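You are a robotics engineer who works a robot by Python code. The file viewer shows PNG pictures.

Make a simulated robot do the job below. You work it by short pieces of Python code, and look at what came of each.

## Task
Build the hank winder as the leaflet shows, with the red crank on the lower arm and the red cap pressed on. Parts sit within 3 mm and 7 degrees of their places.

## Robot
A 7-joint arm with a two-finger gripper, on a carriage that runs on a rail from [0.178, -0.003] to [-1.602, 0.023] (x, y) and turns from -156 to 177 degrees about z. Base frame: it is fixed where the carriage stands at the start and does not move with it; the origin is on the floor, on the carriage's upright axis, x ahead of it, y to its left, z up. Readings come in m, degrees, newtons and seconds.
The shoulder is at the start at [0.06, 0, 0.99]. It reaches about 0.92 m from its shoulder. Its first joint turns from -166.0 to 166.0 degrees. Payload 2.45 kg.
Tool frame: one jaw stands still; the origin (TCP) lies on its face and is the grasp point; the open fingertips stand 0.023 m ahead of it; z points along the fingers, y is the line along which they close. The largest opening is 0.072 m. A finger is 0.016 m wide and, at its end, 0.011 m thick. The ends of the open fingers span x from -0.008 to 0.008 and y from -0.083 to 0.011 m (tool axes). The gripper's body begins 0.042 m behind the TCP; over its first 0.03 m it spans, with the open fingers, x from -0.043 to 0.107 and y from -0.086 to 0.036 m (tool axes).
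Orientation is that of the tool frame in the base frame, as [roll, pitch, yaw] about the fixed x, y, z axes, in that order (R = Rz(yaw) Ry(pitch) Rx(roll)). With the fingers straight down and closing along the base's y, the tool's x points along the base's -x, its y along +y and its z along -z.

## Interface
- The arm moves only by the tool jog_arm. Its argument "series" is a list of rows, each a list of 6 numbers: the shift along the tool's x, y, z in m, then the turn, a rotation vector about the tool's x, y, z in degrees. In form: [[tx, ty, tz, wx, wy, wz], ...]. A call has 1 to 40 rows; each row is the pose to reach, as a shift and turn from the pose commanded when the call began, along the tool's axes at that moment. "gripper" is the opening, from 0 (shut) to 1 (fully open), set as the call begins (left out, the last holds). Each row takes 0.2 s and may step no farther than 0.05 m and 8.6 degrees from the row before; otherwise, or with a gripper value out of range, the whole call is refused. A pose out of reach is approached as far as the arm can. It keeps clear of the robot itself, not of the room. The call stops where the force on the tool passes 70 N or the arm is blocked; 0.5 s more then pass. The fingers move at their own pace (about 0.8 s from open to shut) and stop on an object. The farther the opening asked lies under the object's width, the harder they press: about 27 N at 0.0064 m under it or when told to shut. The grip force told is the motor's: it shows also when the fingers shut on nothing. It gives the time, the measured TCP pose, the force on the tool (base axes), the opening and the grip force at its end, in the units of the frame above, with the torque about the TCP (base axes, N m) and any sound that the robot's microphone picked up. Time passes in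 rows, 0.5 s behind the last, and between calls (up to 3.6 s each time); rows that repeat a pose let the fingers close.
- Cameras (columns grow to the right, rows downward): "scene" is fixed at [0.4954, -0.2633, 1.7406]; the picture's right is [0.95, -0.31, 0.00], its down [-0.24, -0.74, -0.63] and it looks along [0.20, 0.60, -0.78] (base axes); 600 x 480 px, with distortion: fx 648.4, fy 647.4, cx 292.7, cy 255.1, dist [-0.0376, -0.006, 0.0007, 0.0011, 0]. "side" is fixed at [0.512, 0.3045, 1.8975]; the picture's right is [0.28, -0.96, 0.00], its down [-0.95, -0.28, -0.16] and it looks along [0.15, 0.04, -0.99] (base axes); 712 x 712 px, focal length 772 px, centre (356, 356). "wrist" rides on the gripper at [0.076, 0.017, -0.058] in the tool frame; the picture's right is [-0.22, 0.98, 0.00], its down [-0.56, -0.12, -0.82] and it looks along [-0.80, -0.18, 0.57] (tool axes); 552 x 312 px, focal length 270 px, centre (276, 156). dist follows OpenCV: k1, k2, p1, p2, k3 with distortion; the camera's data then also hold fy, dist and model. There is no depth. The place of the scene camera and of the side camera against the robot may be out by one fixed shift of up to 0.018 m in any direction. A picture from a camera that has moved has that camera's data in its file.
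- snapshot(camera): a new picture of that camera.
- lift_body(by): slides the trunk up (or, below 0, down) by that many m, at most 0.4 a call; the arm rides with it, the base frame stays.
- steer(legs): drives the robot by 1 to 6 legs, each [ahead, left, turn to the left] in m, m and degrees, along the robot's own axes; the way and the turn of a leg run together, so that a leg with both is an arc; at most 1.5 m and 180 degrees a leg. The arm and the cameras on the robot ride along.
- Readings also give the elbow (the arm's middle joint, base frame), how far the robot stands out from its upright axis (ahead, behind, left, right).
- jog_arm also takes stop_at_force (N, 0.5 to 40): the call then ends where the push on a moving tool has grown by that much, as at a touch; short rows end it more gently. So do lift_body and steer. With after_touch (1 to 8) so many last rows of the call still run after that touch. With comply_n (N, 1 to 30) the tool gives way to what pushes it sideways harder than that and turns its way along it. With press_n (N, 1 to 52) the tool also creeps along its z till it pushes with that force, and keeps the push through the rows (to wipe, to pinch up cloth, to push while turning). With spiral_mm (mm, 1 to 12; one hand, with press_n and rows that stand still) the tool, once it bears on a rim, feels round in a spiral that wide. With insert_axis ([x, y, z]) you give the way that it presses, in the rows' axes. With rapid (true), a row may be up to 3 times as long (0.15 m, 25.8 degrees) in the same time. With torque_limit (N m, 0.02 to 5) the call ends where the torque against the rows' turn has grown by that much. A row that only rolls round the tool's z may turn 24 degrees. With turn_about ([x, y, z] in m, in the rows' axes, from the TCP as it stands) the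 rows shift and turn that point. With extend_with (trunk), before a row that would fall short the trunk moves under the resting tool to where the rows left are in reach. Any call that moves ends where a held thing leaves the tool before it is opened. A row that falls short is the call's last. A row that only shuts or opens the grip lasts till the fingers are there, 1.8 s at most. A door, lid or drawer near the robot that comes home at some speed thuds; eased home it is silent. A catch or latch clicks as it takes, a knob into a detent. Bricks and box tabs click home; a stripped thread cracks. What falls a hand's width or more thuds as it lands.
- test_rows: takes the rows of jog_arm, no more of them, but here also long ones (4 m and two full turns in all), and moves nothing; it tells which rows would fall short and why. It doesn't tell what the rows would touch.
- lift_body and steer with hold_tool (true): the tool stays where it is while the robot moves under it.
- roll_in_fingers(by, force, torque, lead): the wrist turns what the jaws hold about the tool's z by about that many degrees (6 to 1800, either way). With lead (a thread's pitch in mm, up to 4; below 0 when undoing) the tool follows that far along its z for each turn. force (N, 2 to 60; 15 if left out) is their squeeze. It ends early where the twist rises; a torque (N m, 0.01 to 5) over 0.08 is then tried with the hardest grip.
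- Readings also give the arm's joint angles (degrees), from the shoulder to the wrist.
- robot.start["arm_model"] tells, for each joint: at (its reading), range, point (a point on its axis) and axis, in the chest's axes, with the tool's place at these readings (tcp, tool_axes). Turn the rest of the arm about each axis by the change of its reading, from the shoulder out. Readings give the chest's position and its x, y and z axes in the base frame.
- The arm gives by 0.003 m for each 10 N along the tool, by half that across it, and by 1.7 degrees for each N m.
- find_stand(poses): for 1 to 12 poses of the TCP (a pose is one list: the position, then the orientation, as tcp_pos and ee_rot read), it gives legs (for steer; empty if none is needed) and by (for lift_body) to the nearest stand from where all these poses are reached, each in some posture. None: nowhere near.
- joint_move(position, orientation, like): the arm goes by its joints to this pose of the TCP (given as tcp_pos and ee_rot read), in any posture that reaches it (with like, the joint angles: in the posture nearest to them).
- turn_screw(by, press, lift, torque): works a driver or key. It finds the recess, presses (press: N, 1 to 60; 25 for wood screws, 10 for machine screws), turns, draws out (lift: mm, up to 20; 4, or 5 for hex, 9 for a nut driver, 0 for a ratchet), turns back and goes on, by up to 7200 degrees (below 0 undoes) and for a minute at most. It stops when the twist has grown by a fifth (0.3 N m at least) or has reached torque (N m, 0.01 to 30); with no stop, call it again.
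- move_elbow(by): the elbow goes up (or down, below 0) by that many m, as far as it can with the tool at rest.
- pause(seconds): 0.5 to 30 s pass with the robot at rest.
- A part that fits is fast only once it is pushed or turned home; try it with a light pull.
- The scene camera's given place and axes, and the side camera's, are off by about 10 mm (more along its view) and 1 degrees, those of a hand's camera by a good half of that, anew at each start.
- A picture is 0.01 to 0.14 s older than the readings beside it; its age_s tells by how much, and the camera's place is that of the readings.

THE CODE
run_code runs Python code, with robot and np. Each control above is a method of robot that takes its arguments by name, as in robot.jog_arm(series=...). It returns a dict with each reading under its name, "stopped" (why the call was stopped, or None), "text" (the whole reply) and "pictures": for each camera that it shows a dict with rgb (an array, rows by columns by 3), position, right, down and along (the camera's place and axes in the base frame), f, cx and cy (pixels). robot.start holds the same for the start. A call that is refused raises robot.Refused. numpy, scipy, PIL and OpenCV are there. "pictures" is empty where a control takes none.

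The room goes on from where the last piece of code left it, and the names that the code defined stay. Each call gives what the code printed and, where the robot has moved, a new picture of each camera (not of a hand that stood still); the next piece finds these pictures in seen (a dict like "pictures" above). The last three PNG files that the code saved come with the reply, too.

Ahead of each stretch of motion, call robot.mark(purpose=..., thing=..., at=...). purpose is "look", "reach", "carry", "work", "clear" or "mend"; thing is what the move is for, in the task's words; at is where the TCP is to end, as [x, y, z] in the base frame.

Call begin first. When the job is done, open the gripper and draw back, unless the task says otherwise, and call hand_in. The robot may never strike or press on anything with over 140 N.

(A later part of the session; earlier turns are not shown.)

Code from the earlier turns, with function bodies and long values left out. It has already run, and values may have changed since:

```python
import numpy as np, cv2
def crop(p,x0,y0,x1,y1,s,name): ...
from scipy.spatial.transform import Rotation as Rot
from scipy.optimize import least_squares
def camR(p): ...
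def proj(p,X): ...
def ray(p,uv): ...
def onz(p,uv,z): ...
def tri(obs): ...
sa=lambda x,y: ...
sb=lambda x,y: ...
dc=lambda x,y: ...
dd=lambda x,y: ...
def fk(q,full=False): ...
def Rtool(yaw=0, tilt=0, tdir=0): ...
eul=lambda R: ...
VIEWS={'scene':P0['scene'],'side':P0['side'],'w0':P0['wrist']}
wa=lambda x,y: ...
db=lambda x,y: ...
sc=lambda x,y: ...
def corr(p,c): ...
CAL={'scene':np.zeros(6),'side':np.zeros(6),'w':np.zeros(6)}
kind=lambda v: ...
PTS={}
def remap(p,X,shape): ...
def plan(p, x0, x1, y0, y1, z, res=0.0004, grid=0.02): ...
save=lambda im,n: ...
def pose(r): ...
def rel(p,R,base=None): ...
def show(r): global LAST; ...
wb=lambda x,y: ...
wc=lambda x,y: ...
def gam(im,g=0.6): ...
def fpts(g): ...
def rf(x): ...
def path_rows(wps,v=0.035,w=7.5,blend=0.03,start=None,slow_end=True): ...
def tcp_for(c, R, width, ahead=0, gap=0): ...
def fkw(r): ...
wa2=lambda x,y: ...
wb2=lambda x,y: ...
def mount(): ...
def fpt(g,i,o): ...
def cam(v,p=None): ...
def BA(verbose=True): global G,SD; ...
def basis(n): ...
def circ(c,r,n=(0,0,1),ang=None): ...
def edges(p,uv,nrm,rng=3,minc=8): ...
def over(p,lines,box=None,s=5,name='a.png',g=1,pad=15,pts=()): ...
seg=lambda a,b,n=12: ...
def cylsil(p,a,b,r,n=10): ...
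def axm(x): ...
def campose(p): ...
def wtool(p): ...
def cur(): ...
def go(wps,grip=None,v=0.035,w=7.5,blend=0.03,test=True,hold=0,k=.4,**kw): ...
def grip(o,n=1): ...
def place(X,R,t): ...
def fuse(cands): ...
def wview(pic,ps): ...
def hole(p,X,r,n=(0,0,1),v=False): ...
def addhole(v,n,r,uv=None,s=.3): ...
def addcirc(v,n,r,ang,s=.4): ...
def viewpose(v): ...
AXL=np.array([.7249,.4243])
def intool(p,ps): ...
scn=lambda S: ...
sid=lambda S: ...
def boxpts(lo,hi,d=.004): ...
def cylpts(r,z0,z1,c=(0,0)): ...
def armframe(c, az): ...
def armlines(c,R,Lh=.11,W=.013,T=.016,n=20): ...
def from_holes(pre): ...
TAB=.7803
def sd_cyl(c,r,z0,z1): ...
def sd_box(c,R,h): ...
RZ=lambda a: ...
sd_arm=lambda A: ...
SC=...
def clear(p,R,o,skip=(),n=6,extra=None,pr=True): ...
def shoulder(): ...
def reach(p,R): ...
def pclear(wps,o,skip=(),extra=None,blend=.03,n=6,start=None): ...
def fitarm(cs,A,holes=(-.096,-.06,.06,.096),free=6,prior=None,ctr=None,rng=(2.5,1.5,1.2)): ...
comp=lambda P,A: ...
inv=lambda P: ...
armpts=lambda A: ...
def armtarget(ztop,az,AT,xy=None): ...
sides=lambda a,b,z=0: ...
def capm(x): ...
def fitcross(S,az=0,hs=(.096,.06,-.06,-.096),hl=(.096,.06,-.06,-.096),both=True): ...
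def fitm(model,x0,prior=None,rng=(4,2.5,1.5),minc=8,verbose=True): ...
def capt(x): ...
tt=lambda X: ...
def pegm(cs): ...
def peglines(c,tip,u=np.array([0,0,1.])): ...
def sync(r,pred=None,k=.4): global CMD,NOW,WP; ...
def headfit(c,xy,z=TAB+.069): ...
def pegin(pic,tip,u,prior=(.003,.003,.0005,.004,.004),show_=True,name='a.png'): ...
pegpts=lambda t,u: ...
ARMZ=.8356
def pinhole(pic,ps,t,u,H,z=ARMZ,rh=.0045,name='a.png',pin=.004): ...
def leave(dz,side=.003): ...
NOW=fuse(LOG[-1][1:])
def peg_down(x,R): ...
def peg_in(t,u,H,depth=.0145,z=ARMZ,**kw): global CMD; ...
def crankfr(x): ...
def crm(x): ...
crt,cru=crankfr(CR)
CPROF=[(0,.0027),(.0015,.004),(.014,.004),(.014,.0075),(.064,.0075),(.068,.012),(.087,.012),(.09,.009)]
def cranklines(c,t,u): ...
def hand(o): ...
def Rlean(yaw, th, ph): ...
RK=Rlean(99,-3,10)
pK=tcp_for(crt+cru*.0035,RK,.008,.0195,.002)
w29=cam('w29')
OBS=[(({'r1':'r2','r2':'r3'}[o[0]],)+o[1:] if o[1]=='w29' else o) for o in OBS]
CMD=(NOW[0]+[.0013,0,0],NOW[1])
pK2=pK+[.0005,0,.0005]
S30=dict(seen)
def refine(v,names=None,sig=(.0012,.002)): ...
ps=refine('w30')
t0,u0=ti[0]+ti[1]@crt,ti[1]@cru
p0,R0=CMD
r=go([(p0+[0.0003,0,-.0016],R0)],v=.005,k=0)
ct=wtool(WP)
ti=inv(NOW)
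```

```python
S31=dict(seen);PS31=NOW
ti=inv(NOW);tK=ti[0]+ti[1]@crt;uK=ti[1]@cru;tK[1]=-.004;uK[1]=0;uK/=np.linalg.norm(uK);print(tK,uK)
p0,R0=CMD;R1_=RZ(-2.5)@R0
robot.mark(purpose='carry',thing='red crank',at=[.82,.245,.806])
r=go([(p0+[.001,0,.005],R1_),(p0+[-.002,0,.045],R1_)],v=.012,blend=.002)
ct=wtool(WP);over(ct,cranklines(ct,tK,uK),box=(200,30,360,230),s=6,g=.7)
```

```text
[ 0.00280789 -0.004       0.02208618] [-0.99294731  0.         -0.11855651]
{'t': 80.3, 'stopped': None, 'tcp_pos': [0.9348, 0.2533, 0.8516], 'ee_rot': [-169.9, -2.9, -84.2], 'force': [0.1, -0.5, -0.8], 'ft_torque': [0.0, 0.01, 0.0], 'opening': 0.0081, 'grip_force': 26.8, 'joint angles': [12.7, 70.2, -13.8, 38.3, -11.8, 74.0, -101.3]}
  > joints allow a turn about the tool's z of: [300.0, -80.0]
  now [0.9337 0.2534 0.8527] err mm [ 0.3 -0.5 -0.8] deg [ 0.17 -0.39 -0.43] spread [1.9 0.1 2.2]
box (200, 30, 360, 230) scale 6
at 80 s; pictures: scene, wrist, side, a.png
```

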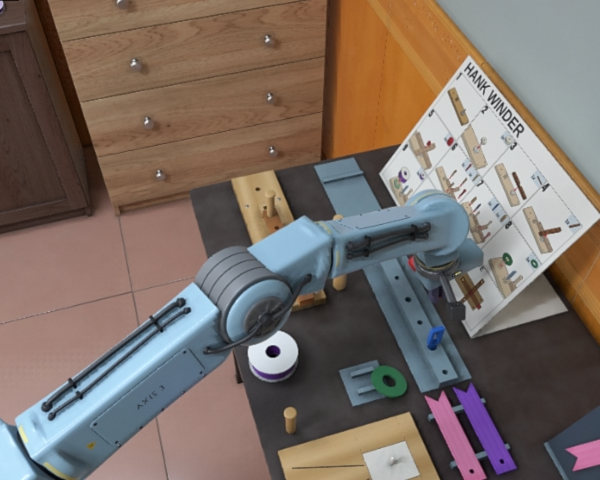

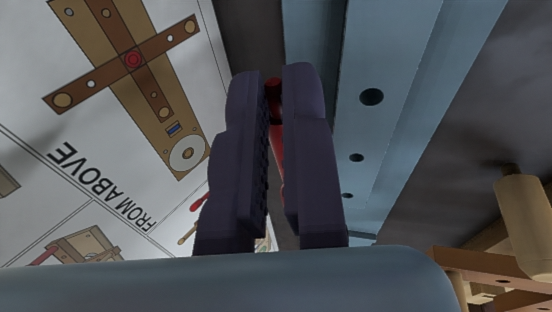

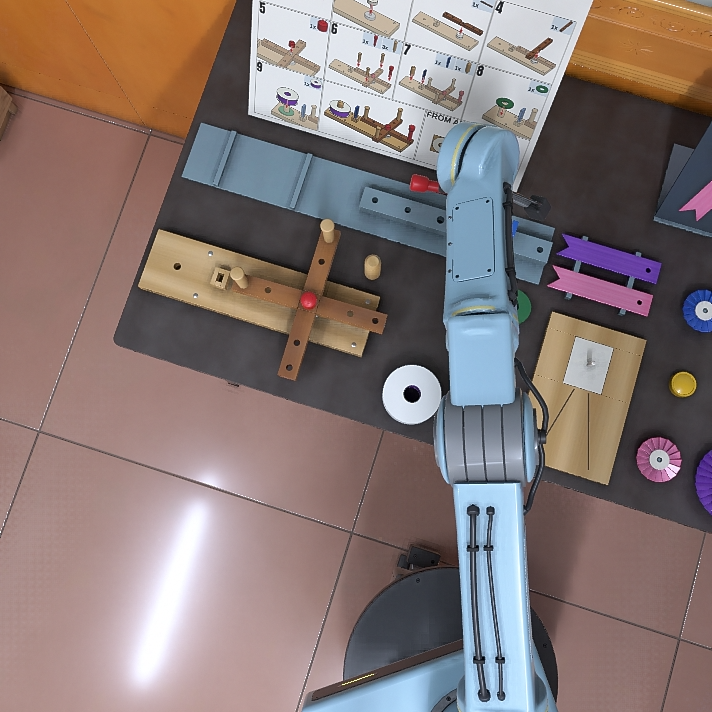

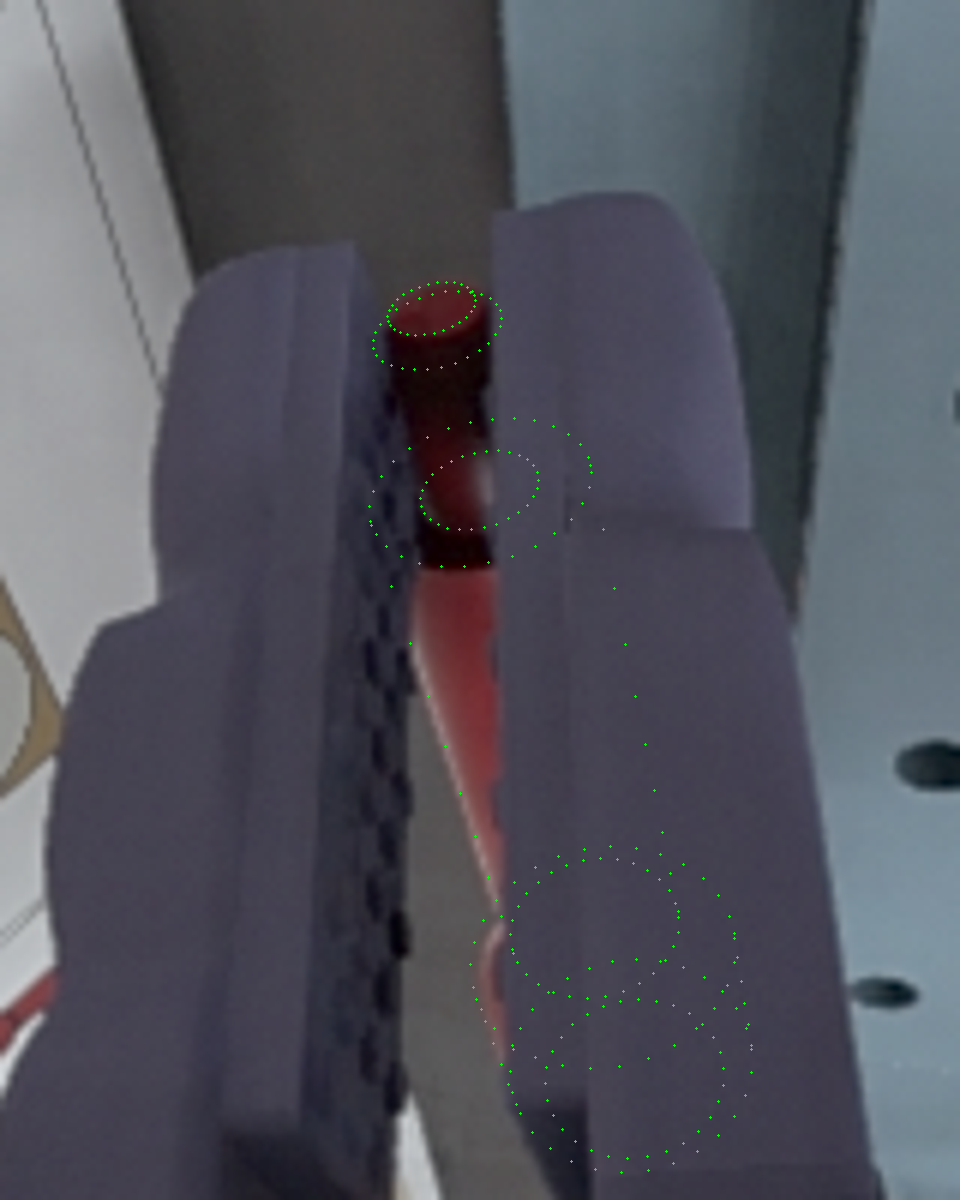

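```python
def lying(tipxy,az):
    e=np.radians(4.76);u=np.array([np.cos(np.radians(az))*np.cos(e),np.sin(np.radians(az))*np.cos(e),np.sin(e)])
    return np.r_[tipxy,TAB+.0075-.014*np.sin(e)],u
def crankpts(t,u): return np.vstack([circ(t+u*h,r,u,np.arange(0,360,30)) for h,r in CPROF+[(h,.0075) for h in np.arange(.02,.064,.008)]+[(.078,.012)]])
def regrip_pose(t,u,az,lean=42,h=.034,gap=.001):
    R=Rtool(az,-lean,az);p=tcp_for(t+u*h,R,.015,.02,gap);lo=(hand(.02)['fix']@R.T+p)[:,2].min();return p+R[:,2]*(lo-TAB-.002)/(-R[2,2]),R
res=[]
for az in(150,160,170):
  for x in(.81,.825,.84):
    for y in(.215,.225,.235,.245):
        t,u=lying([x,y],az);p,R=regrip_pose(t,u,az)
        c=clear(p,R,.026,skip=['table'],extra=(crankpts(t,u)-p)@R,pr=False)[0]
        Rv=Rtool(az);pv=place(t,Rv,tK);c2=clear(pv,Rv,.026,skip=['table'],pr=False)[0]
        res.append((min(c[0],c2[0]),az,x,y,c,c2))
for r_ in sorted(res,reverse=True)[:10]: print(r_)
```

```text
(11.8, 150, 0.825, 0.215, (16.3, 'block', 'lo'), (11.8, 'cam', 'guide'))
(6.8, 150, 0.81, 0.215, (6.8, 'block', 'lo'), (15.9, 'cam', 'guide'))
(6.7, 170, 0.84, 0.245, (6.7, 'block', 'lo'), (8.5, 'mov', 'tray'))
(3.7, 150, 0.84, 0.215, (14.4, 'block', 'spin'), (3.7, 'mov', 'tray'))
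(3.2, 160, 0.84, 0.215, (17.2, 'held', 'tray'), (3.2, 'cam', 'guide'))
(3.1, 150, 0.84, 0.225, (5.7, 'block', 'spin'), (3.1, 'cam', 'guide'))
(3.1, 150, 0.825, 0.225, (12.0, 'block', 'lo'), (3.1, 'cam', 'guide'))
(3.0, 150, 0.81, 0.225, (3.0, 'block', 'lo'), (10.2, 'cam', 'guide'))
(2.9, 170, 0.84, 0.215, (10.8, 'block', 'lo'), (2.9, 'cam', 'guide'))
(2.6, 160, 0.825, 0.245, (2.6, 'block', 'lo'), (3.1, 'cam', 'guide'))
at 80 s; pictures: none, as the robot has not moved
```

```python
SC['rosb']=sd_box(np.array([.712,.022,.789]),RZ(-.8),[.11,.072,.009]);SC['fstand']=sd_box(np.array([.776,.1635,.781]),RZ(-.8),[.035,.034,.0012]);SC['frails']=sd_box(np.array([.777,.1635,.786]),RZ(-.8),[.021,.019,.006]);SC['felt']=sd_cyl(PTS['felt'],.031,TAB,.803)
res=[]
for az in(70,80,90):
  for x in(.69,.70,.71,.72):
    for y in(.115,.125,.135):
        t,u=lying([x,y],az);p,R=regrip_pose(t,u,az)
        c=clear(p,R,.026,skip=['table'],extra=(crankpts(t,u)-p)@R,pr=False)[0]
        Rv=Rtool(az);pv=place(t,Rv,tK);c2=clear(pv,Rv,.026,skip=['table'],pr=False)[0]
        res.append((min(c[0],c2[0]),az,x,y,c,c2))
for r_ in sorted(res,reverse=True)[:8]: print(r_)
```

```text
(9.3, 90, 0.7, 0.115, (11.4, 'mov', 'fstand'), (9.3, 'mov', 'fstand'))
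(8.3, 90, 0.7, 0.135, (10.3, 'held', 'spool'), (8.3, 'mov', 'fstand'))
(8.3, 90, 0.7, 0.125, (11.5, 'mov', 'fstand'), (8.3, 'mov', 'fstand'))
(7.1, 80, 0.69, 0.115, (13.2, 'block', 'spool'), (7.1, 'block', 'pegC'))
(6.9, 90, 0.69, 0.125, (9.5, 'held', 'spool'), (6.9, 'block', 'pegC'))
(6.6, 90, 0.69, 0.115, (13.5, 'block', 'spool'), (6.6, 'block', 'pegC'))
(5.9, 80, 0.7, 0.135, (5.9, 'mov', 'fstand'), (7.2, 'mov', 'fstand'))
(5.8, 80, 0.7, 0.125, (5.8, 'mov', 'fstand'), (7.1, 'mov', 'fstand'))
at 80 s; pictures: none, as the robot has not moved
```

```python
AZK=88;tL,uL=lying([.70,.125],AZK);Rv=Rtool(AZK,-2,AZK);pv=place(tL,Rv,tK);print(pv,Rv@uK,uL)
p0,R0=CMD
wps=[(p0+[-.012,-.003,.045],R0),(pv+[.02,.012,.085],Rv),(pv+[0,0,.03],Rv),(pv+[0,0,.006],Rv)]
pclear(wps,.008,blend=[.02,.04,.01],extra=crankpts(tK,uK),n=8)
r=go(wps,blend=[.02,.04,.01],v=.028)
r=go([(pv+[0,0,-.0005],Rv)],v=.004,stop_at_force=3)
ct=wtool(WP);over(ct,cranklines(ct,tK,uK),box=(200,30,360,230),s=6,g=.7)
```

```text
[0.69612727 0.12871439 0.80861298] [0.03477665 0.99587296 0.08383093] [0.03477913 0.99594396 0.08298214]
  path: reach 0.7152 [(6.0, 'held', 'table'), (11.0, 'fix', 'table'), (11.0, 'mov', 'table'), (18.1, 'block', 'pegC'), (18.6, 'held', 'spool'), (25.3, 'mov', 'rosb'), (25.7, 'fix', 'rosb'), (26.8, 'mov', 'fstand')]
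{'t': 83.5, 'stopped': None, 'tcp_pos': [0.6958, 0.1277, 0.8125], 'ee_rot': [179.9, -1.9, -92.0], 'force': [0.5, -0.8, 0.0], 'ft_torque': [0.01, -0.02, -0.02], 'opening': 0.0081, 'grip_force': 26.8, 'joint angles': [15.3, 42.8, -10.5, 110.6, 2.8, 32.6, -94.1]}
  > joints allow a turn about the tool's z of: [360.0, -130.0]
  now [0.6955 0.1281 0.8128] err mm [-0.9 -1.  -1.9] deg [0.07 0.11 0.  ] spread [0.7 1.3 0.5]
{'t': 84.5, 'stopped': None, 'tcp_pos': [0.6968, 0.1292, 0.8075], 'ee_rot': [-180.0, -1.9, -92.0], 'force': [0.5, 0.0, 0.1], 'ft_torque': [0.0, 0.0, 0.02], 'opening': 0.0081, 'grip_force': 27.1, 'joint angles': [15.4, 43.4, -10.3, 110.4, 3.0, 32.0, -93.8]}
  > joints allow a turn about the tool's z of: [360.0, -130.0]
  now [0.6962 0.1289 0.808 ] err mm [ 0.2  0.3 -0.2] deg [ 0.03  0.   -0.  ] spread [0.8 1.6 0.6]
box (200, 30, 360, 230) scale 6
at 84 s; pictures: scene, wrist, side, a.png
```

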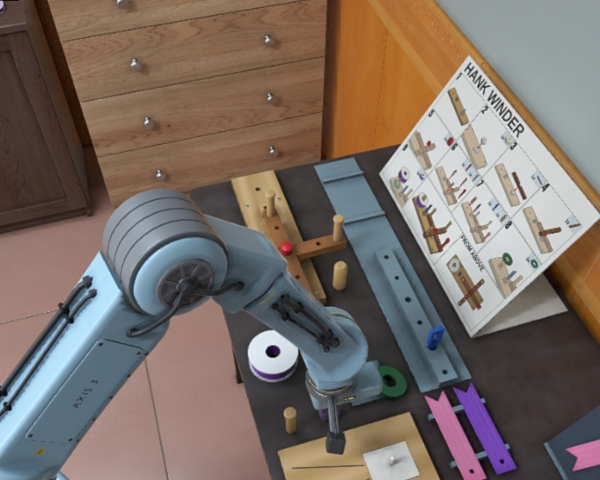

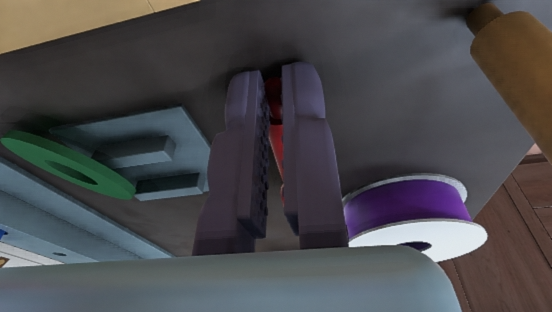

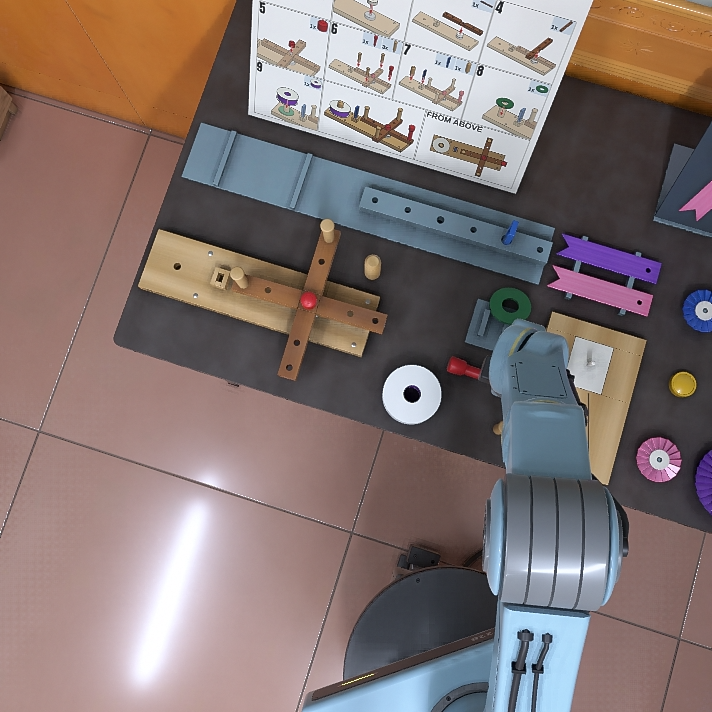

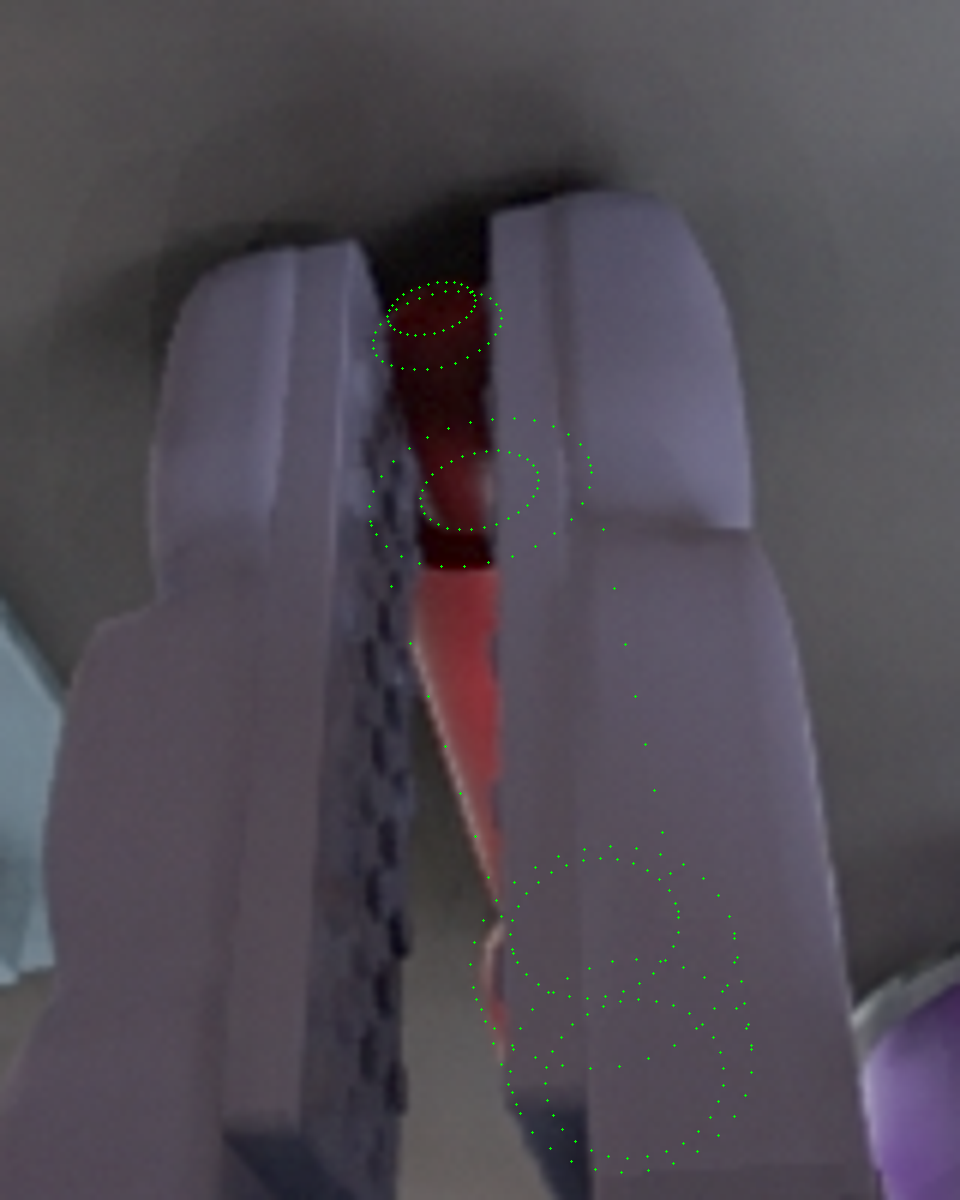

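```python
S32=dict(seen);VIEWS['w32']=wview(S32['wrist'],NOW)
robot.mark(purpose='reach',thing='red crank',at=list(regrip_pose(tL,uL,AZK)[0]))
grip(.026)
ct=wtool(WP);over(ct,cranklines(ct,tK,uK),box=(200,30,360,230),s=6,g=.7)
```

```text
{'t': 85.0, 'stopped': None, 'tcp_pos': [0.6968, 0.1293, 0.8074], 'ee_rot': [-180.0, -1.9, -92.0], 'force': [0.7, 0.4, 0.5], 'ft_torque': [-0.02, -0.01, 0.01], 'opening': 0.0255, 'grip_force': 0.3, 'joint angles': [15.4, 43.4, -10.3, 110.4, 3.0, 32.0, -93.8]}
  > mean force: [0.28, -0.1, -0.06]
  > joints allow a turn about the tool's z of: [360.0, -130.0]
  now [0.6963 0.129  0.8079] err mm [ 0.1  0.2 -0.2] deg [ 0.02 -0.   -0.  ] spread [0.8 1.6 0.7]
box (200, 30, 360, 230) scale 6
at 85 s; pictures: scene, wrist, side, a.png
```

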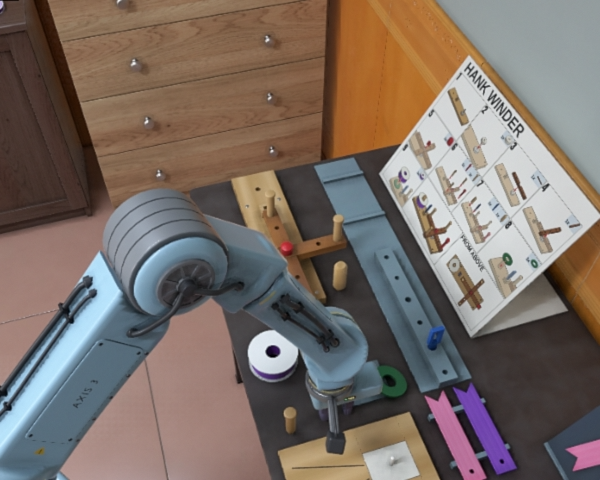

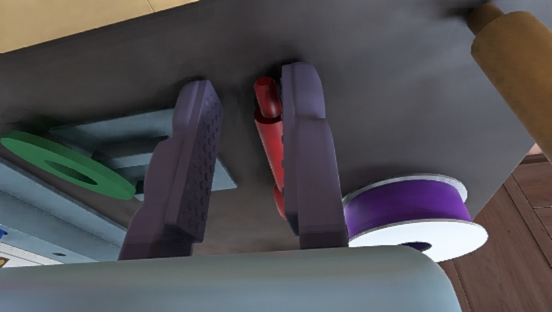

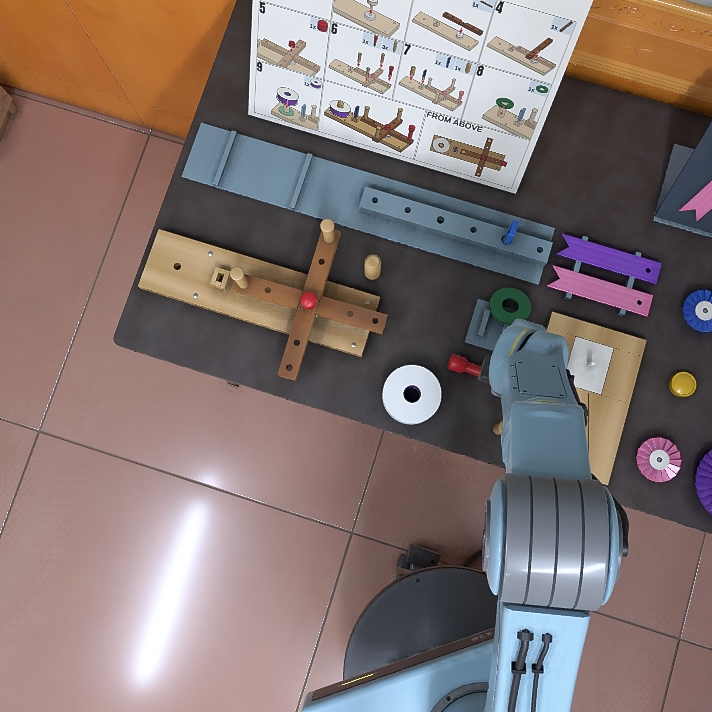

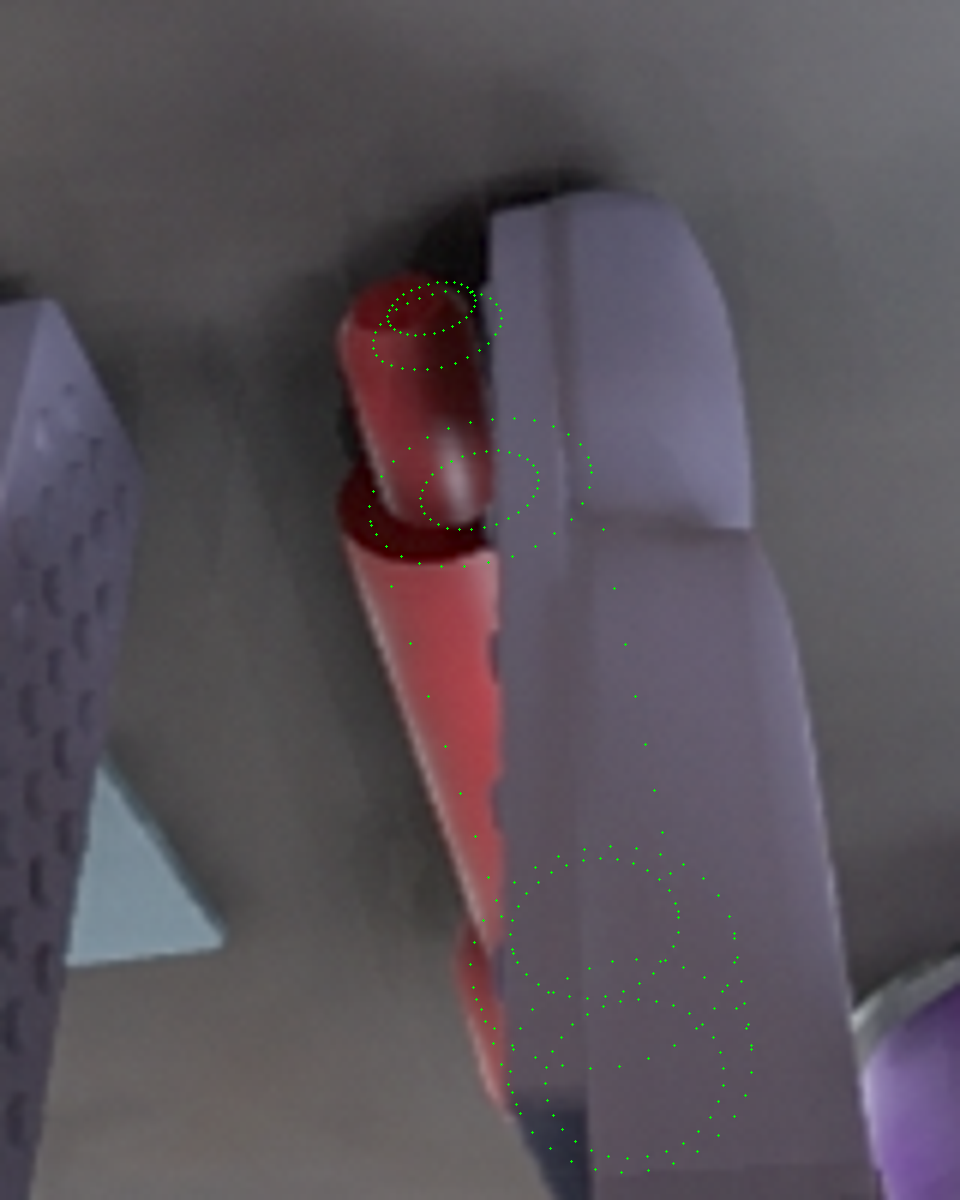

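```python
S33=dict(seen);VIEWS['w33']=wview(S33['wrist'],NOW);w33=cam('w33');s33=sid(S33)
def m(x):
    t,u=lying(x[:2],x[2]*1000);left=lambda ls:sorted(ls,key=lambda l:-l[0,0])[0]
    a,b,_=basis(u);d=w33['position']-t;an=np.degrees(np.arctan2(d@b,d@a))
    return [(w33,left(cylsil(w33,t+u*.017,t+u*.06,.0075,14))),(w33,left(cylsil(w33,t+u*.003,t+u*.011,.004,6))),(w33,circ(t+u*.014,.0075,u,an+np.r_[-40:41:8]))]+[(s33,l) for l in cylsil(s33,t+u*.045,t+u*.062,.0075,8)+cylsil(s33,t+u*.071,t+u*.085,.012,6)]
x=fitm(m,[.7022,.125,.087],prior=[.003,.002,.004]);tL,uL=lying(x[:2],x[2]*1000);AZK=x[2]*1000
over(w33,cranklines(w33,tL,uL),box=(200,30,360,230),s=6,g=.7,name='b.png')
pG,RG=regrip_pose(tL,uL,AZK);print(pG,RG.T@(tL+uL*.034-pG))
p0,R0=CMD;sh=RG[:,1]*.004
wps=[(p0+R0[:,1]*.006+[0,0,.004],R0),(pG+sh+[0,0,.012],RG),(pG+sh*.5+[0,0,.003],RG)]
SC['crk']=lambda X:np.min([sd for sd in(np.linalg.norm((X-tL)-np.clip((X-tL)@uL,a,b)[:,None]*uL,axis=1)-r for a,b,r in((.004,.014,.004),(.019,.064,.0075),(.074,.082,.013)))],0)
pclear(wps,.0255,blend=.003,n=9)
r=go(wps,blend=.003,v=.02,w=7)
ti=inv(NOW);ct=wtool(WP);over(ct,cranklines(ct,ti[0]+ti[1]@tL,ti[1]@uL),box=(180,0,380,250),s=4.5,g=.7)
```

```text
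fit [0.7028 0.1237 0.0867] n [14, 6, 9, 8, 8, 6, 6] med 0.63
box (200, 30, 360, 230) scale 6
[0.69703412 0.17173799 0.80474538] [ 0.         -0.0085      0.02056898]
  path: reach 0.5471 [(3.0, 'fix', 'crk'), (5.0, 'fix', 'table'), (5.0, 'mov', 'table'), (5.2, 'mov', 'crk'), (10.5, 'mov', 'fstand'), (12.2, 'block', 'pegC'), (16.2, 'block', 'spool'), (19.6, 'block', 'crk'), (22.4, 'flange', 'spool')]
{'t': 87.2, 'stopped': None, 'tcp_pos': [0.6946, 0.1729, 0.8078], 'ee_rot': [-179.9, -42.0, -93.4], 'force': [-0.1, -0.1, -0.5], 'ft_torque': [-0.01, -0.04, -0.05], 'opening': 0.0255, 'grip_force': 0.0, 'joint angles': [-18.3, 60.7, -38.8, 96.6, -20.2, 60.9, -74.9]}
  > joints allow a turn about the tool's z of: [330.0, -120.0]
  now [0.6942 0.172  0.8078] err mm [-1.2  0.2  0.1] deg [-0.04 -0.06 -0.07] spread [1.1 1.2 0.9]
box (180, 0, 380, 250) scale 4.5
at 87 s; pictures: scene, wrist, side, b.png, a.png
```

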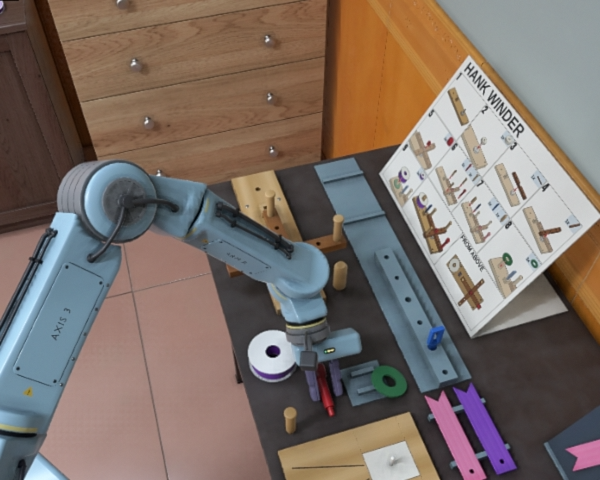

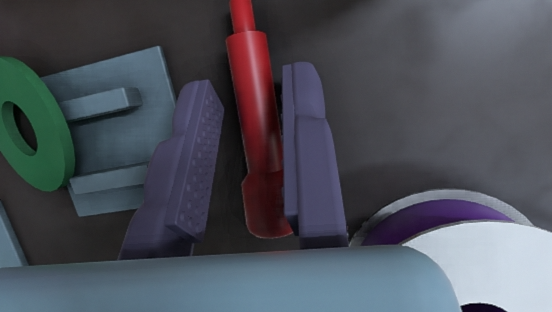

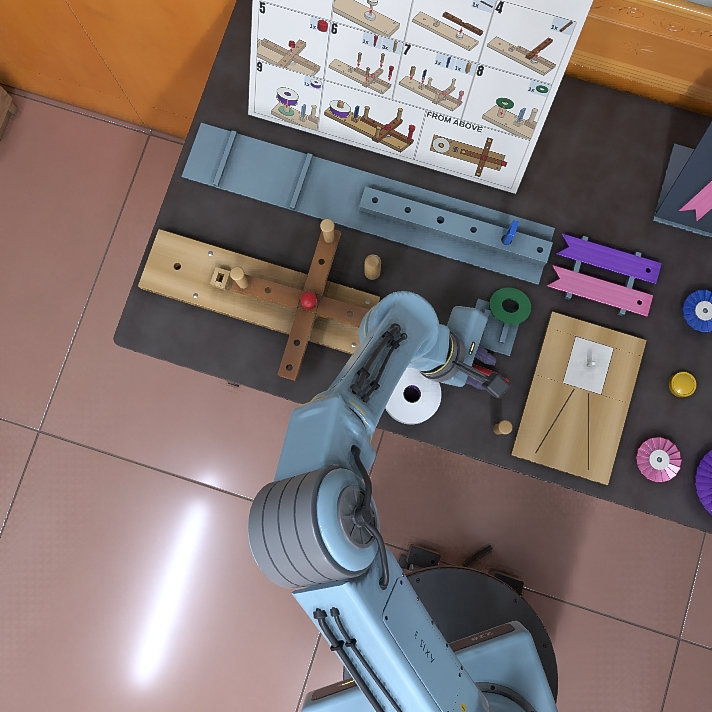

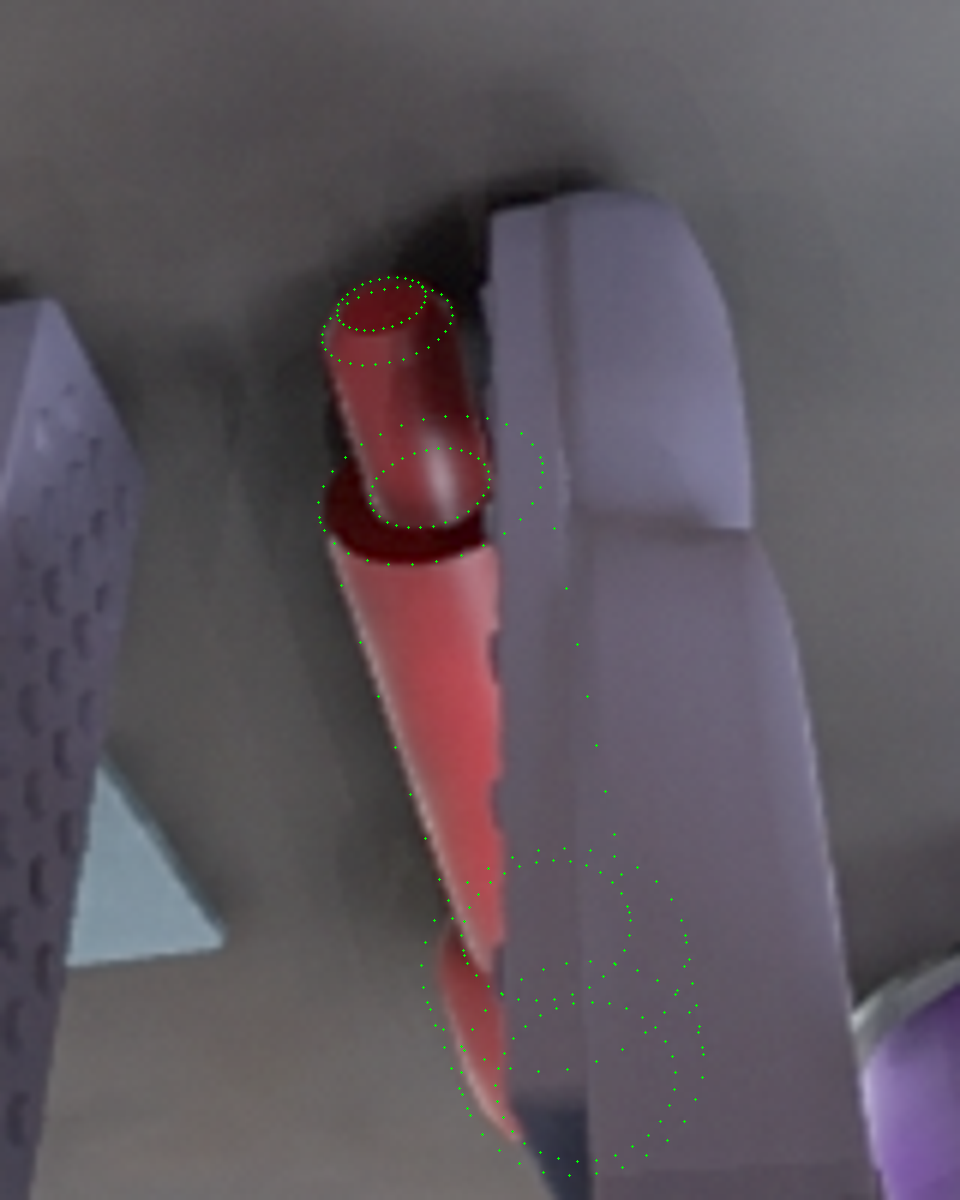

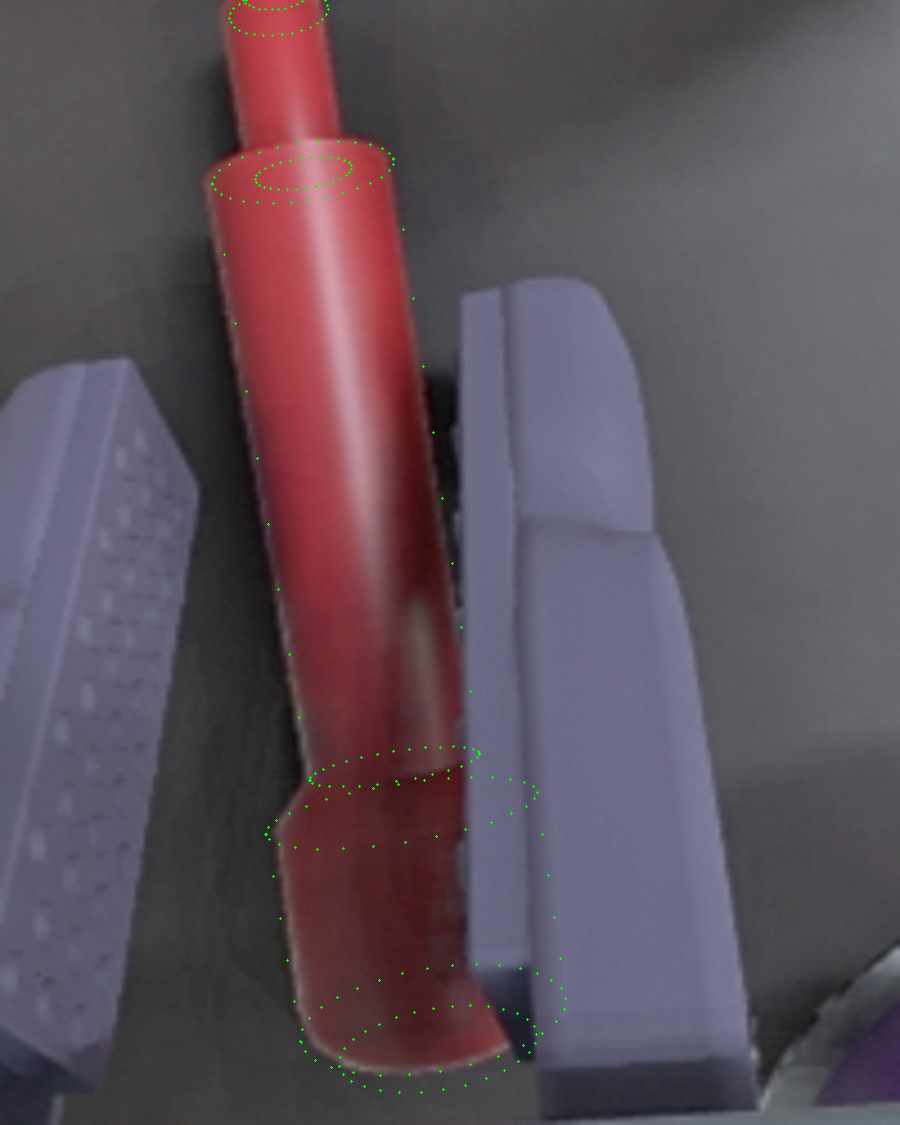

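```python
CPROF=[(0,.0027),(.0015,.004),(.014,.004),(.014,.0075),(.064,.0075),(.068,.011),(.086,.011),(.089,.008)]
def cranklines(c,t,u): return [circ(t+u*h,r,u,np.arange(0,360,12)) for h,r in CPROF]+cylsil(c,t+u*.014,t+u*.064,.0075)+cylsil(c,t+u*.068,t+u*.086,.011,6)
CMD=NOW;p0,R0=CMD
r=go([(p0-R0[:,1]*.003+[0,0,-.0038],RG)],v=.004,stop_at_force=4)
grip(0.004)
def crankin(pic,t0,u0,prior=(.003,.003,.001,.002,.003),name='a.png'):
    ct=wtool(pic);a,b,_=basis(u0)
    def fr(x): u=u0+a*x[3]*10+b*x[4]*10;u/=np.linalg.norm(u);return t0+u0*.03+x[0]*u0+x[1]*b+x[2]*a-u*.03,u
    def m(x):
        t,u=fr(x);aa,bb,_=basis(u);d=ct['position']-t;an=np.degrees(np.arctan2(d@bb,d@aa));srt=lambda ls:sorted(ls,key=lambda l:l[0,1])
        return [(ct,l) for l in cylsil(ct,t+u*.003,t+u*.010,.004,6)+cylsil(ct,t+u*.016,t+u*.024,.0075,6)]+[(ct,circ(t+u*.014,.0075,u,an+np.r_[-80:-36:6])),(ct,circ(t+u*.014,.0075,u,an+np.r_[40:84:6])),(ct,srt(cylsil(ct,t+u*.045,t+u*.062,.0075,8))[0]),(ct,srt(cylsil(ct,t+u*.07,t+u*.084,.011,8))[0]),(ct,circ(t+u*.064,.0075,u,an+np.r_[-40:41:8]))]
    t,u=fr(fitm(m,np.zeros(5),prior=prior,rng=(5,3,1.5),minc=5));over(ct,cranklines(ct,t,u),box=(180,0,380,260),s=4.5,g=.7,name=name);return t,u
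e=np.radians(3.7);uL=np.array([np.cos(np.radians(AZK))*np.cos(e),np.sin(np.radians(AZK))*np.cos(e),np.sin(e)]);tL[2]=TAB+.0075-.014*np.sin(e)
ti=inv(NOW);t0=ti[0]+ti[1]@tL;u0=ti[1]@uL;t0[1]=-.0073;u0[1]=0;u0/=np.linalg.norm(u0)
tK2,uK2=crankin(WP,t0,u0,prior=(.003,.001,.0007,.0007,.002));print(t0,u0,tK2,uK2,tK2+uK2*.034)
```

```text
{'t': 88.1, 'stopped': None, 'tcp_pos': [0.6983, 0.1705, 0.8025], 'ee_rot': [-179.8, -42.0, -93.4], 'force': [-0.1, -0.4, 0.0], 'ft_torque': [0.03, -0.01, -0.01], 'opening': 0.0255, 'grip_force': 0.2, 'joint angles': [-17.8, 61.2, -38.6, 95.8, -20.2, 61.0, -75.0]}
  > joints allow a turn about the tool's z of: [330.0, -120.0]
  now [0.6977 0.1716 0.8039] err mm [ 0.7 -0.3 -0.1] deg [-0.02 -0.11 -0.02] spread [0.6 1.2 1.9]
{'t': 89.2, 'stopped': None, 'tcp_pos': [0.6982, 0.1705, 0.8025], 'ee_rot': [-179.8, -42.0, -93.4], 'force': [0.1, -0.5, -0.3], 'ft_torque': [-0.01, -0.01, -0.01], 'opening': 0.0134, 'grip_force': 27.2, 'joint angles': [-17.8, 61.2, -38.6, 95.9, -20.1, 60.9, -75.0]}
  > mean force: [-0.27, -0.19, 0.18]
  > joints allow a turn about the tool's z of: [330.0, -120.0]
  now [0.6976 0.1714 0.8039] err mm [ 0.3 -0.4 -0.1] deg [ 0.   -0.06 -0.02] spread [1.  1.2 1.6]
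fit [-0.0004 -0.0003  0.0006  0.0003 -0.0001] n [5, 5, 6, 6, 8, 8, 7, 8, 1] med 0.32
box (180, 0, 380, 260) scale 4.5
[ 0.02383585 -0.0073      0.04433368] [-0.69839018  0.         -0.71571723] [ 0.02447932 -0.00701394  0.04432552] [-0.69590822  0.00093094 -0.71813013] [ 0.00081844 -0.00698229  0.0199091 ]
at 89 s; pictures: scene, wrist, side, a.png
```

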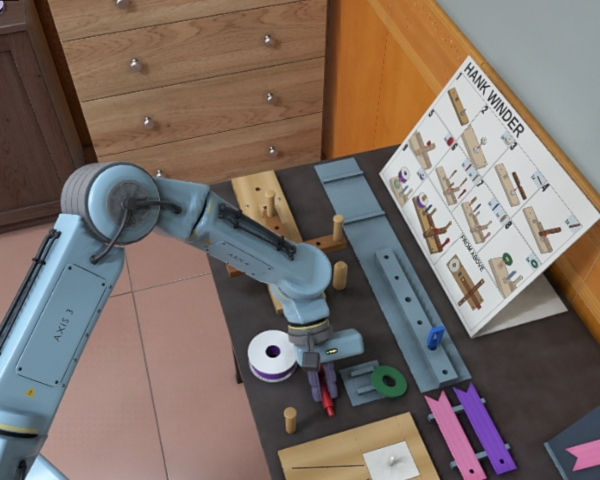

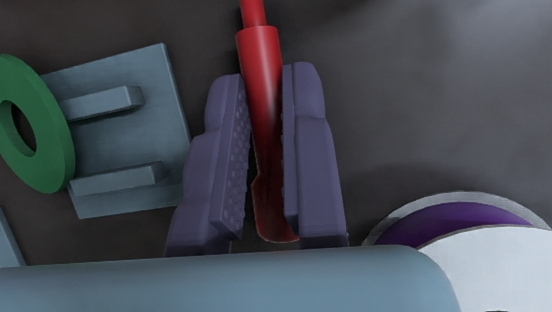

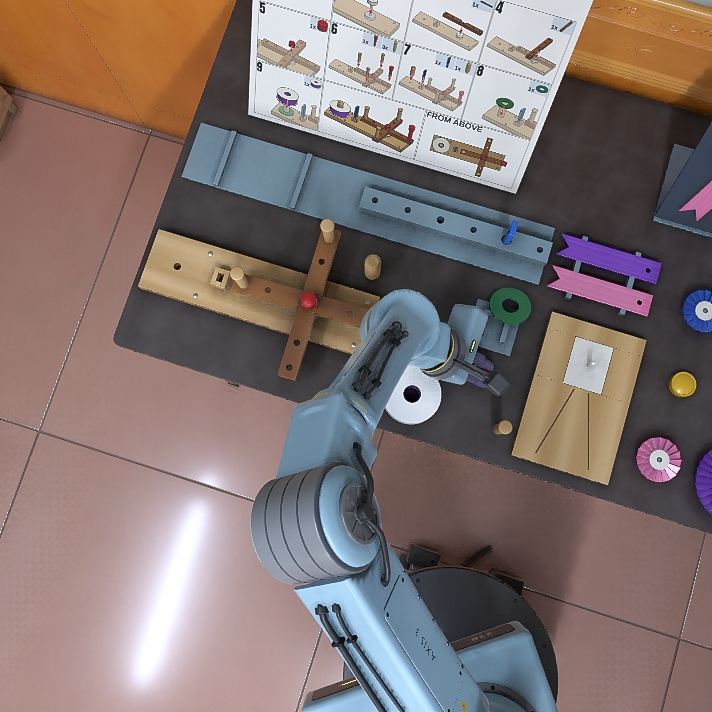

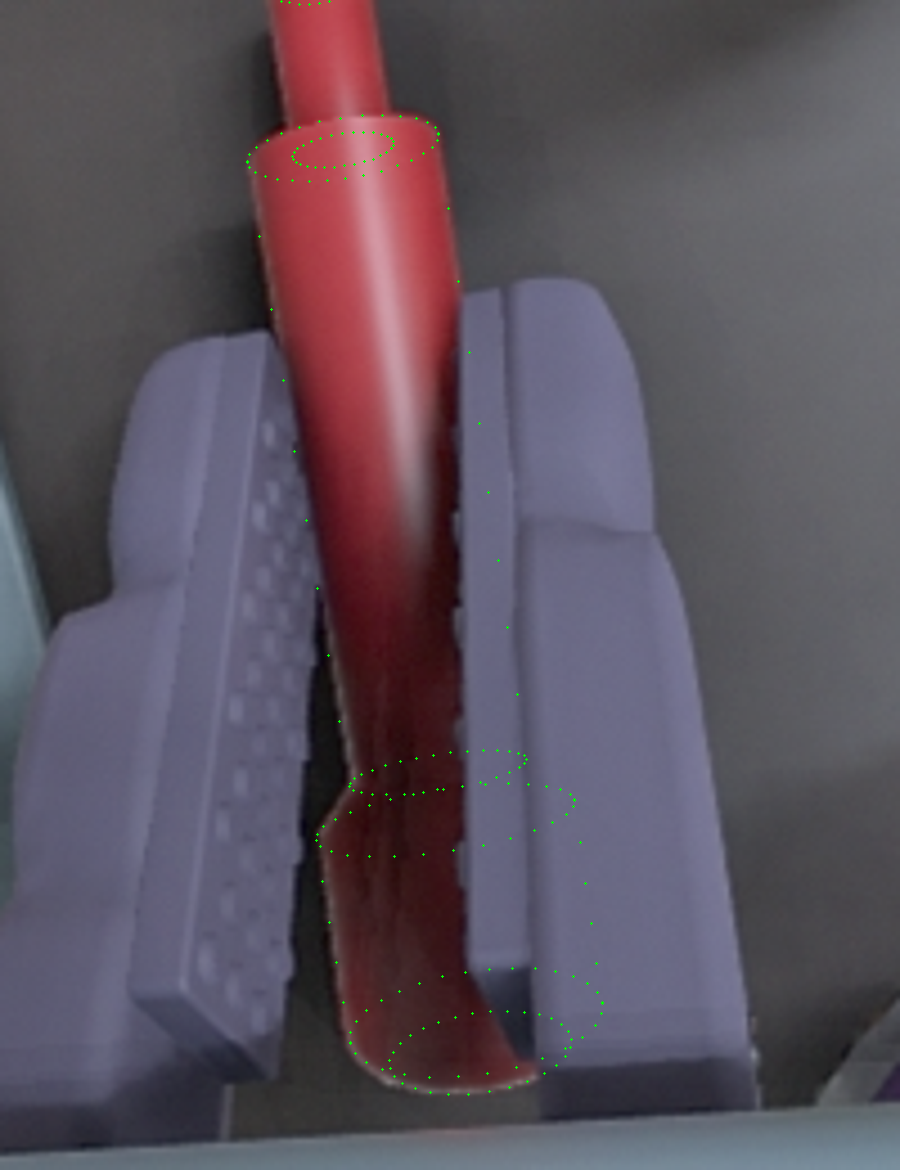

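```python
S34=dict(seen);VIEWS['w34']=wview(S34['wrist'],NOW);SC.pop('crk')
UA,LOA=fitcross(S33,hs=(.06,-.06,-.096),hl=(.06,-.06,-.096),both=False)
s33=sid(S33);q,_=hole(s33,LOA[0]+LOA[1]@[-.096,0,0],.0044);HK=onz(s33,q,ARMZ);print(HK,LOA[0]+LOA[1]@[-.096,0,0],'hub',LOA[0],UA[0])
HKw=HK+np.r_[AXL-(LOA[0][:2]+UA[0][:2])/2,0]*.7;print(HKw)
def upright(u,yaw):
    lean=np.degrees(np.arctan2(-u[0],-u[2]));R=Rtool(yaw,lean,yaw);v=R@u;ax=np.cross(v,[0,0,1]);return Rot.from_rotvec(ax).as_matrix()@R
RI=upright(uK2,87);ph=place(np.r_[HKw[:2],ARMZ+.008],RI,tK2);p0,R0=CMD
Rm=Rtool(87,0,87)
wps=[(p0+[0,0,.045],R0),(np.array([.705,.225,.925]),Rm),(ph+[0,-.012,.02],RI),(ph,RI)]
pclear(wps,.014,blend=[.015,.03,.008],extra=crankpts(tK2,uK2),skip=['table'],n=8);clear(place(np.r_[HKw[:2],ARMZ-.014],RI,tK2),RI,.026)
robot.mark(purpose='carry',thing='red crank',at=list(place(np.r_[HKw[:2],ARMZ-.014],RI,tK2)))
r=go(wps,blend=[.015,.03,.008],v=.025,w=7.5)
```

```text
fit [-0.0003  0.     -0.0007 -0.      0.0003  0.0009] n [18, 18, 18] med 0.21
fit [-0.0002  0.0007 -0.0017 -0.0005  0.      0.0004] n [18, 18, 18] med 0.26
upper [0.7249 0.425  0.8349] [-0.02  0.18  0.49] lower [0.725  0.4257 0.8339] [ 0.03  0.28 90.25]
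[0.72532435 0.32961287 0.8356    ] [0.72540608 0.32965234 0.83432374] hub [0.72498736 0.42565028 0.83385383] [0.72492951 0.42501693 0.83489409]
[0.72528345 0.32888934 0.8356    ]
  path: reach 0.5490 [(9.3, 'held', 'lo'), (16.9, 'block', 'spool'), (18.8, 'mov', 'fstand'), (23.6, 'flange', 'spool'), (23.6, 'held', 'spool'), (26.7, 'held', 'fstand'), (28.3, 'wrist', 'lo'), (28.8, 'fix', 'spool')]
  reach 0.5126 [(14.0, 'fix', 'lo'), (15.1, 'mov', 'lo'), (40.3, 'mov', 'spin'), (40.6, 'cam', 'spool'), (50.8, 'fix', 'board'), (51.0, 'mov', 'board')]
{'t': 92.8, 'stopped': None, 'tcp_pos': [0.7176, 0.3172, 0.8929], 'ee_rot': [179.9, 44.2, -93.1], 'force': [-0.4, 0.2, -0.2], 'ft_torque': [-0.03, -0.04, 0.01], 'opening': 0.0134, 'grip_force': 27.5, 'joint angles': [27.4, 42.4, 14.6, 104.2, 53.7, 40.6, -134.8]}
  > joints allow a turn about the tool's z of: [330.0, -140.0]
  now [0.717  0.3166 0.893 ] err mm [-1.2  1.2  0.7] deg [0.07 0.03 0.  ] spread [1.9 2.7 0.4]
at 93 s; pictures: scene, wrist, side
```

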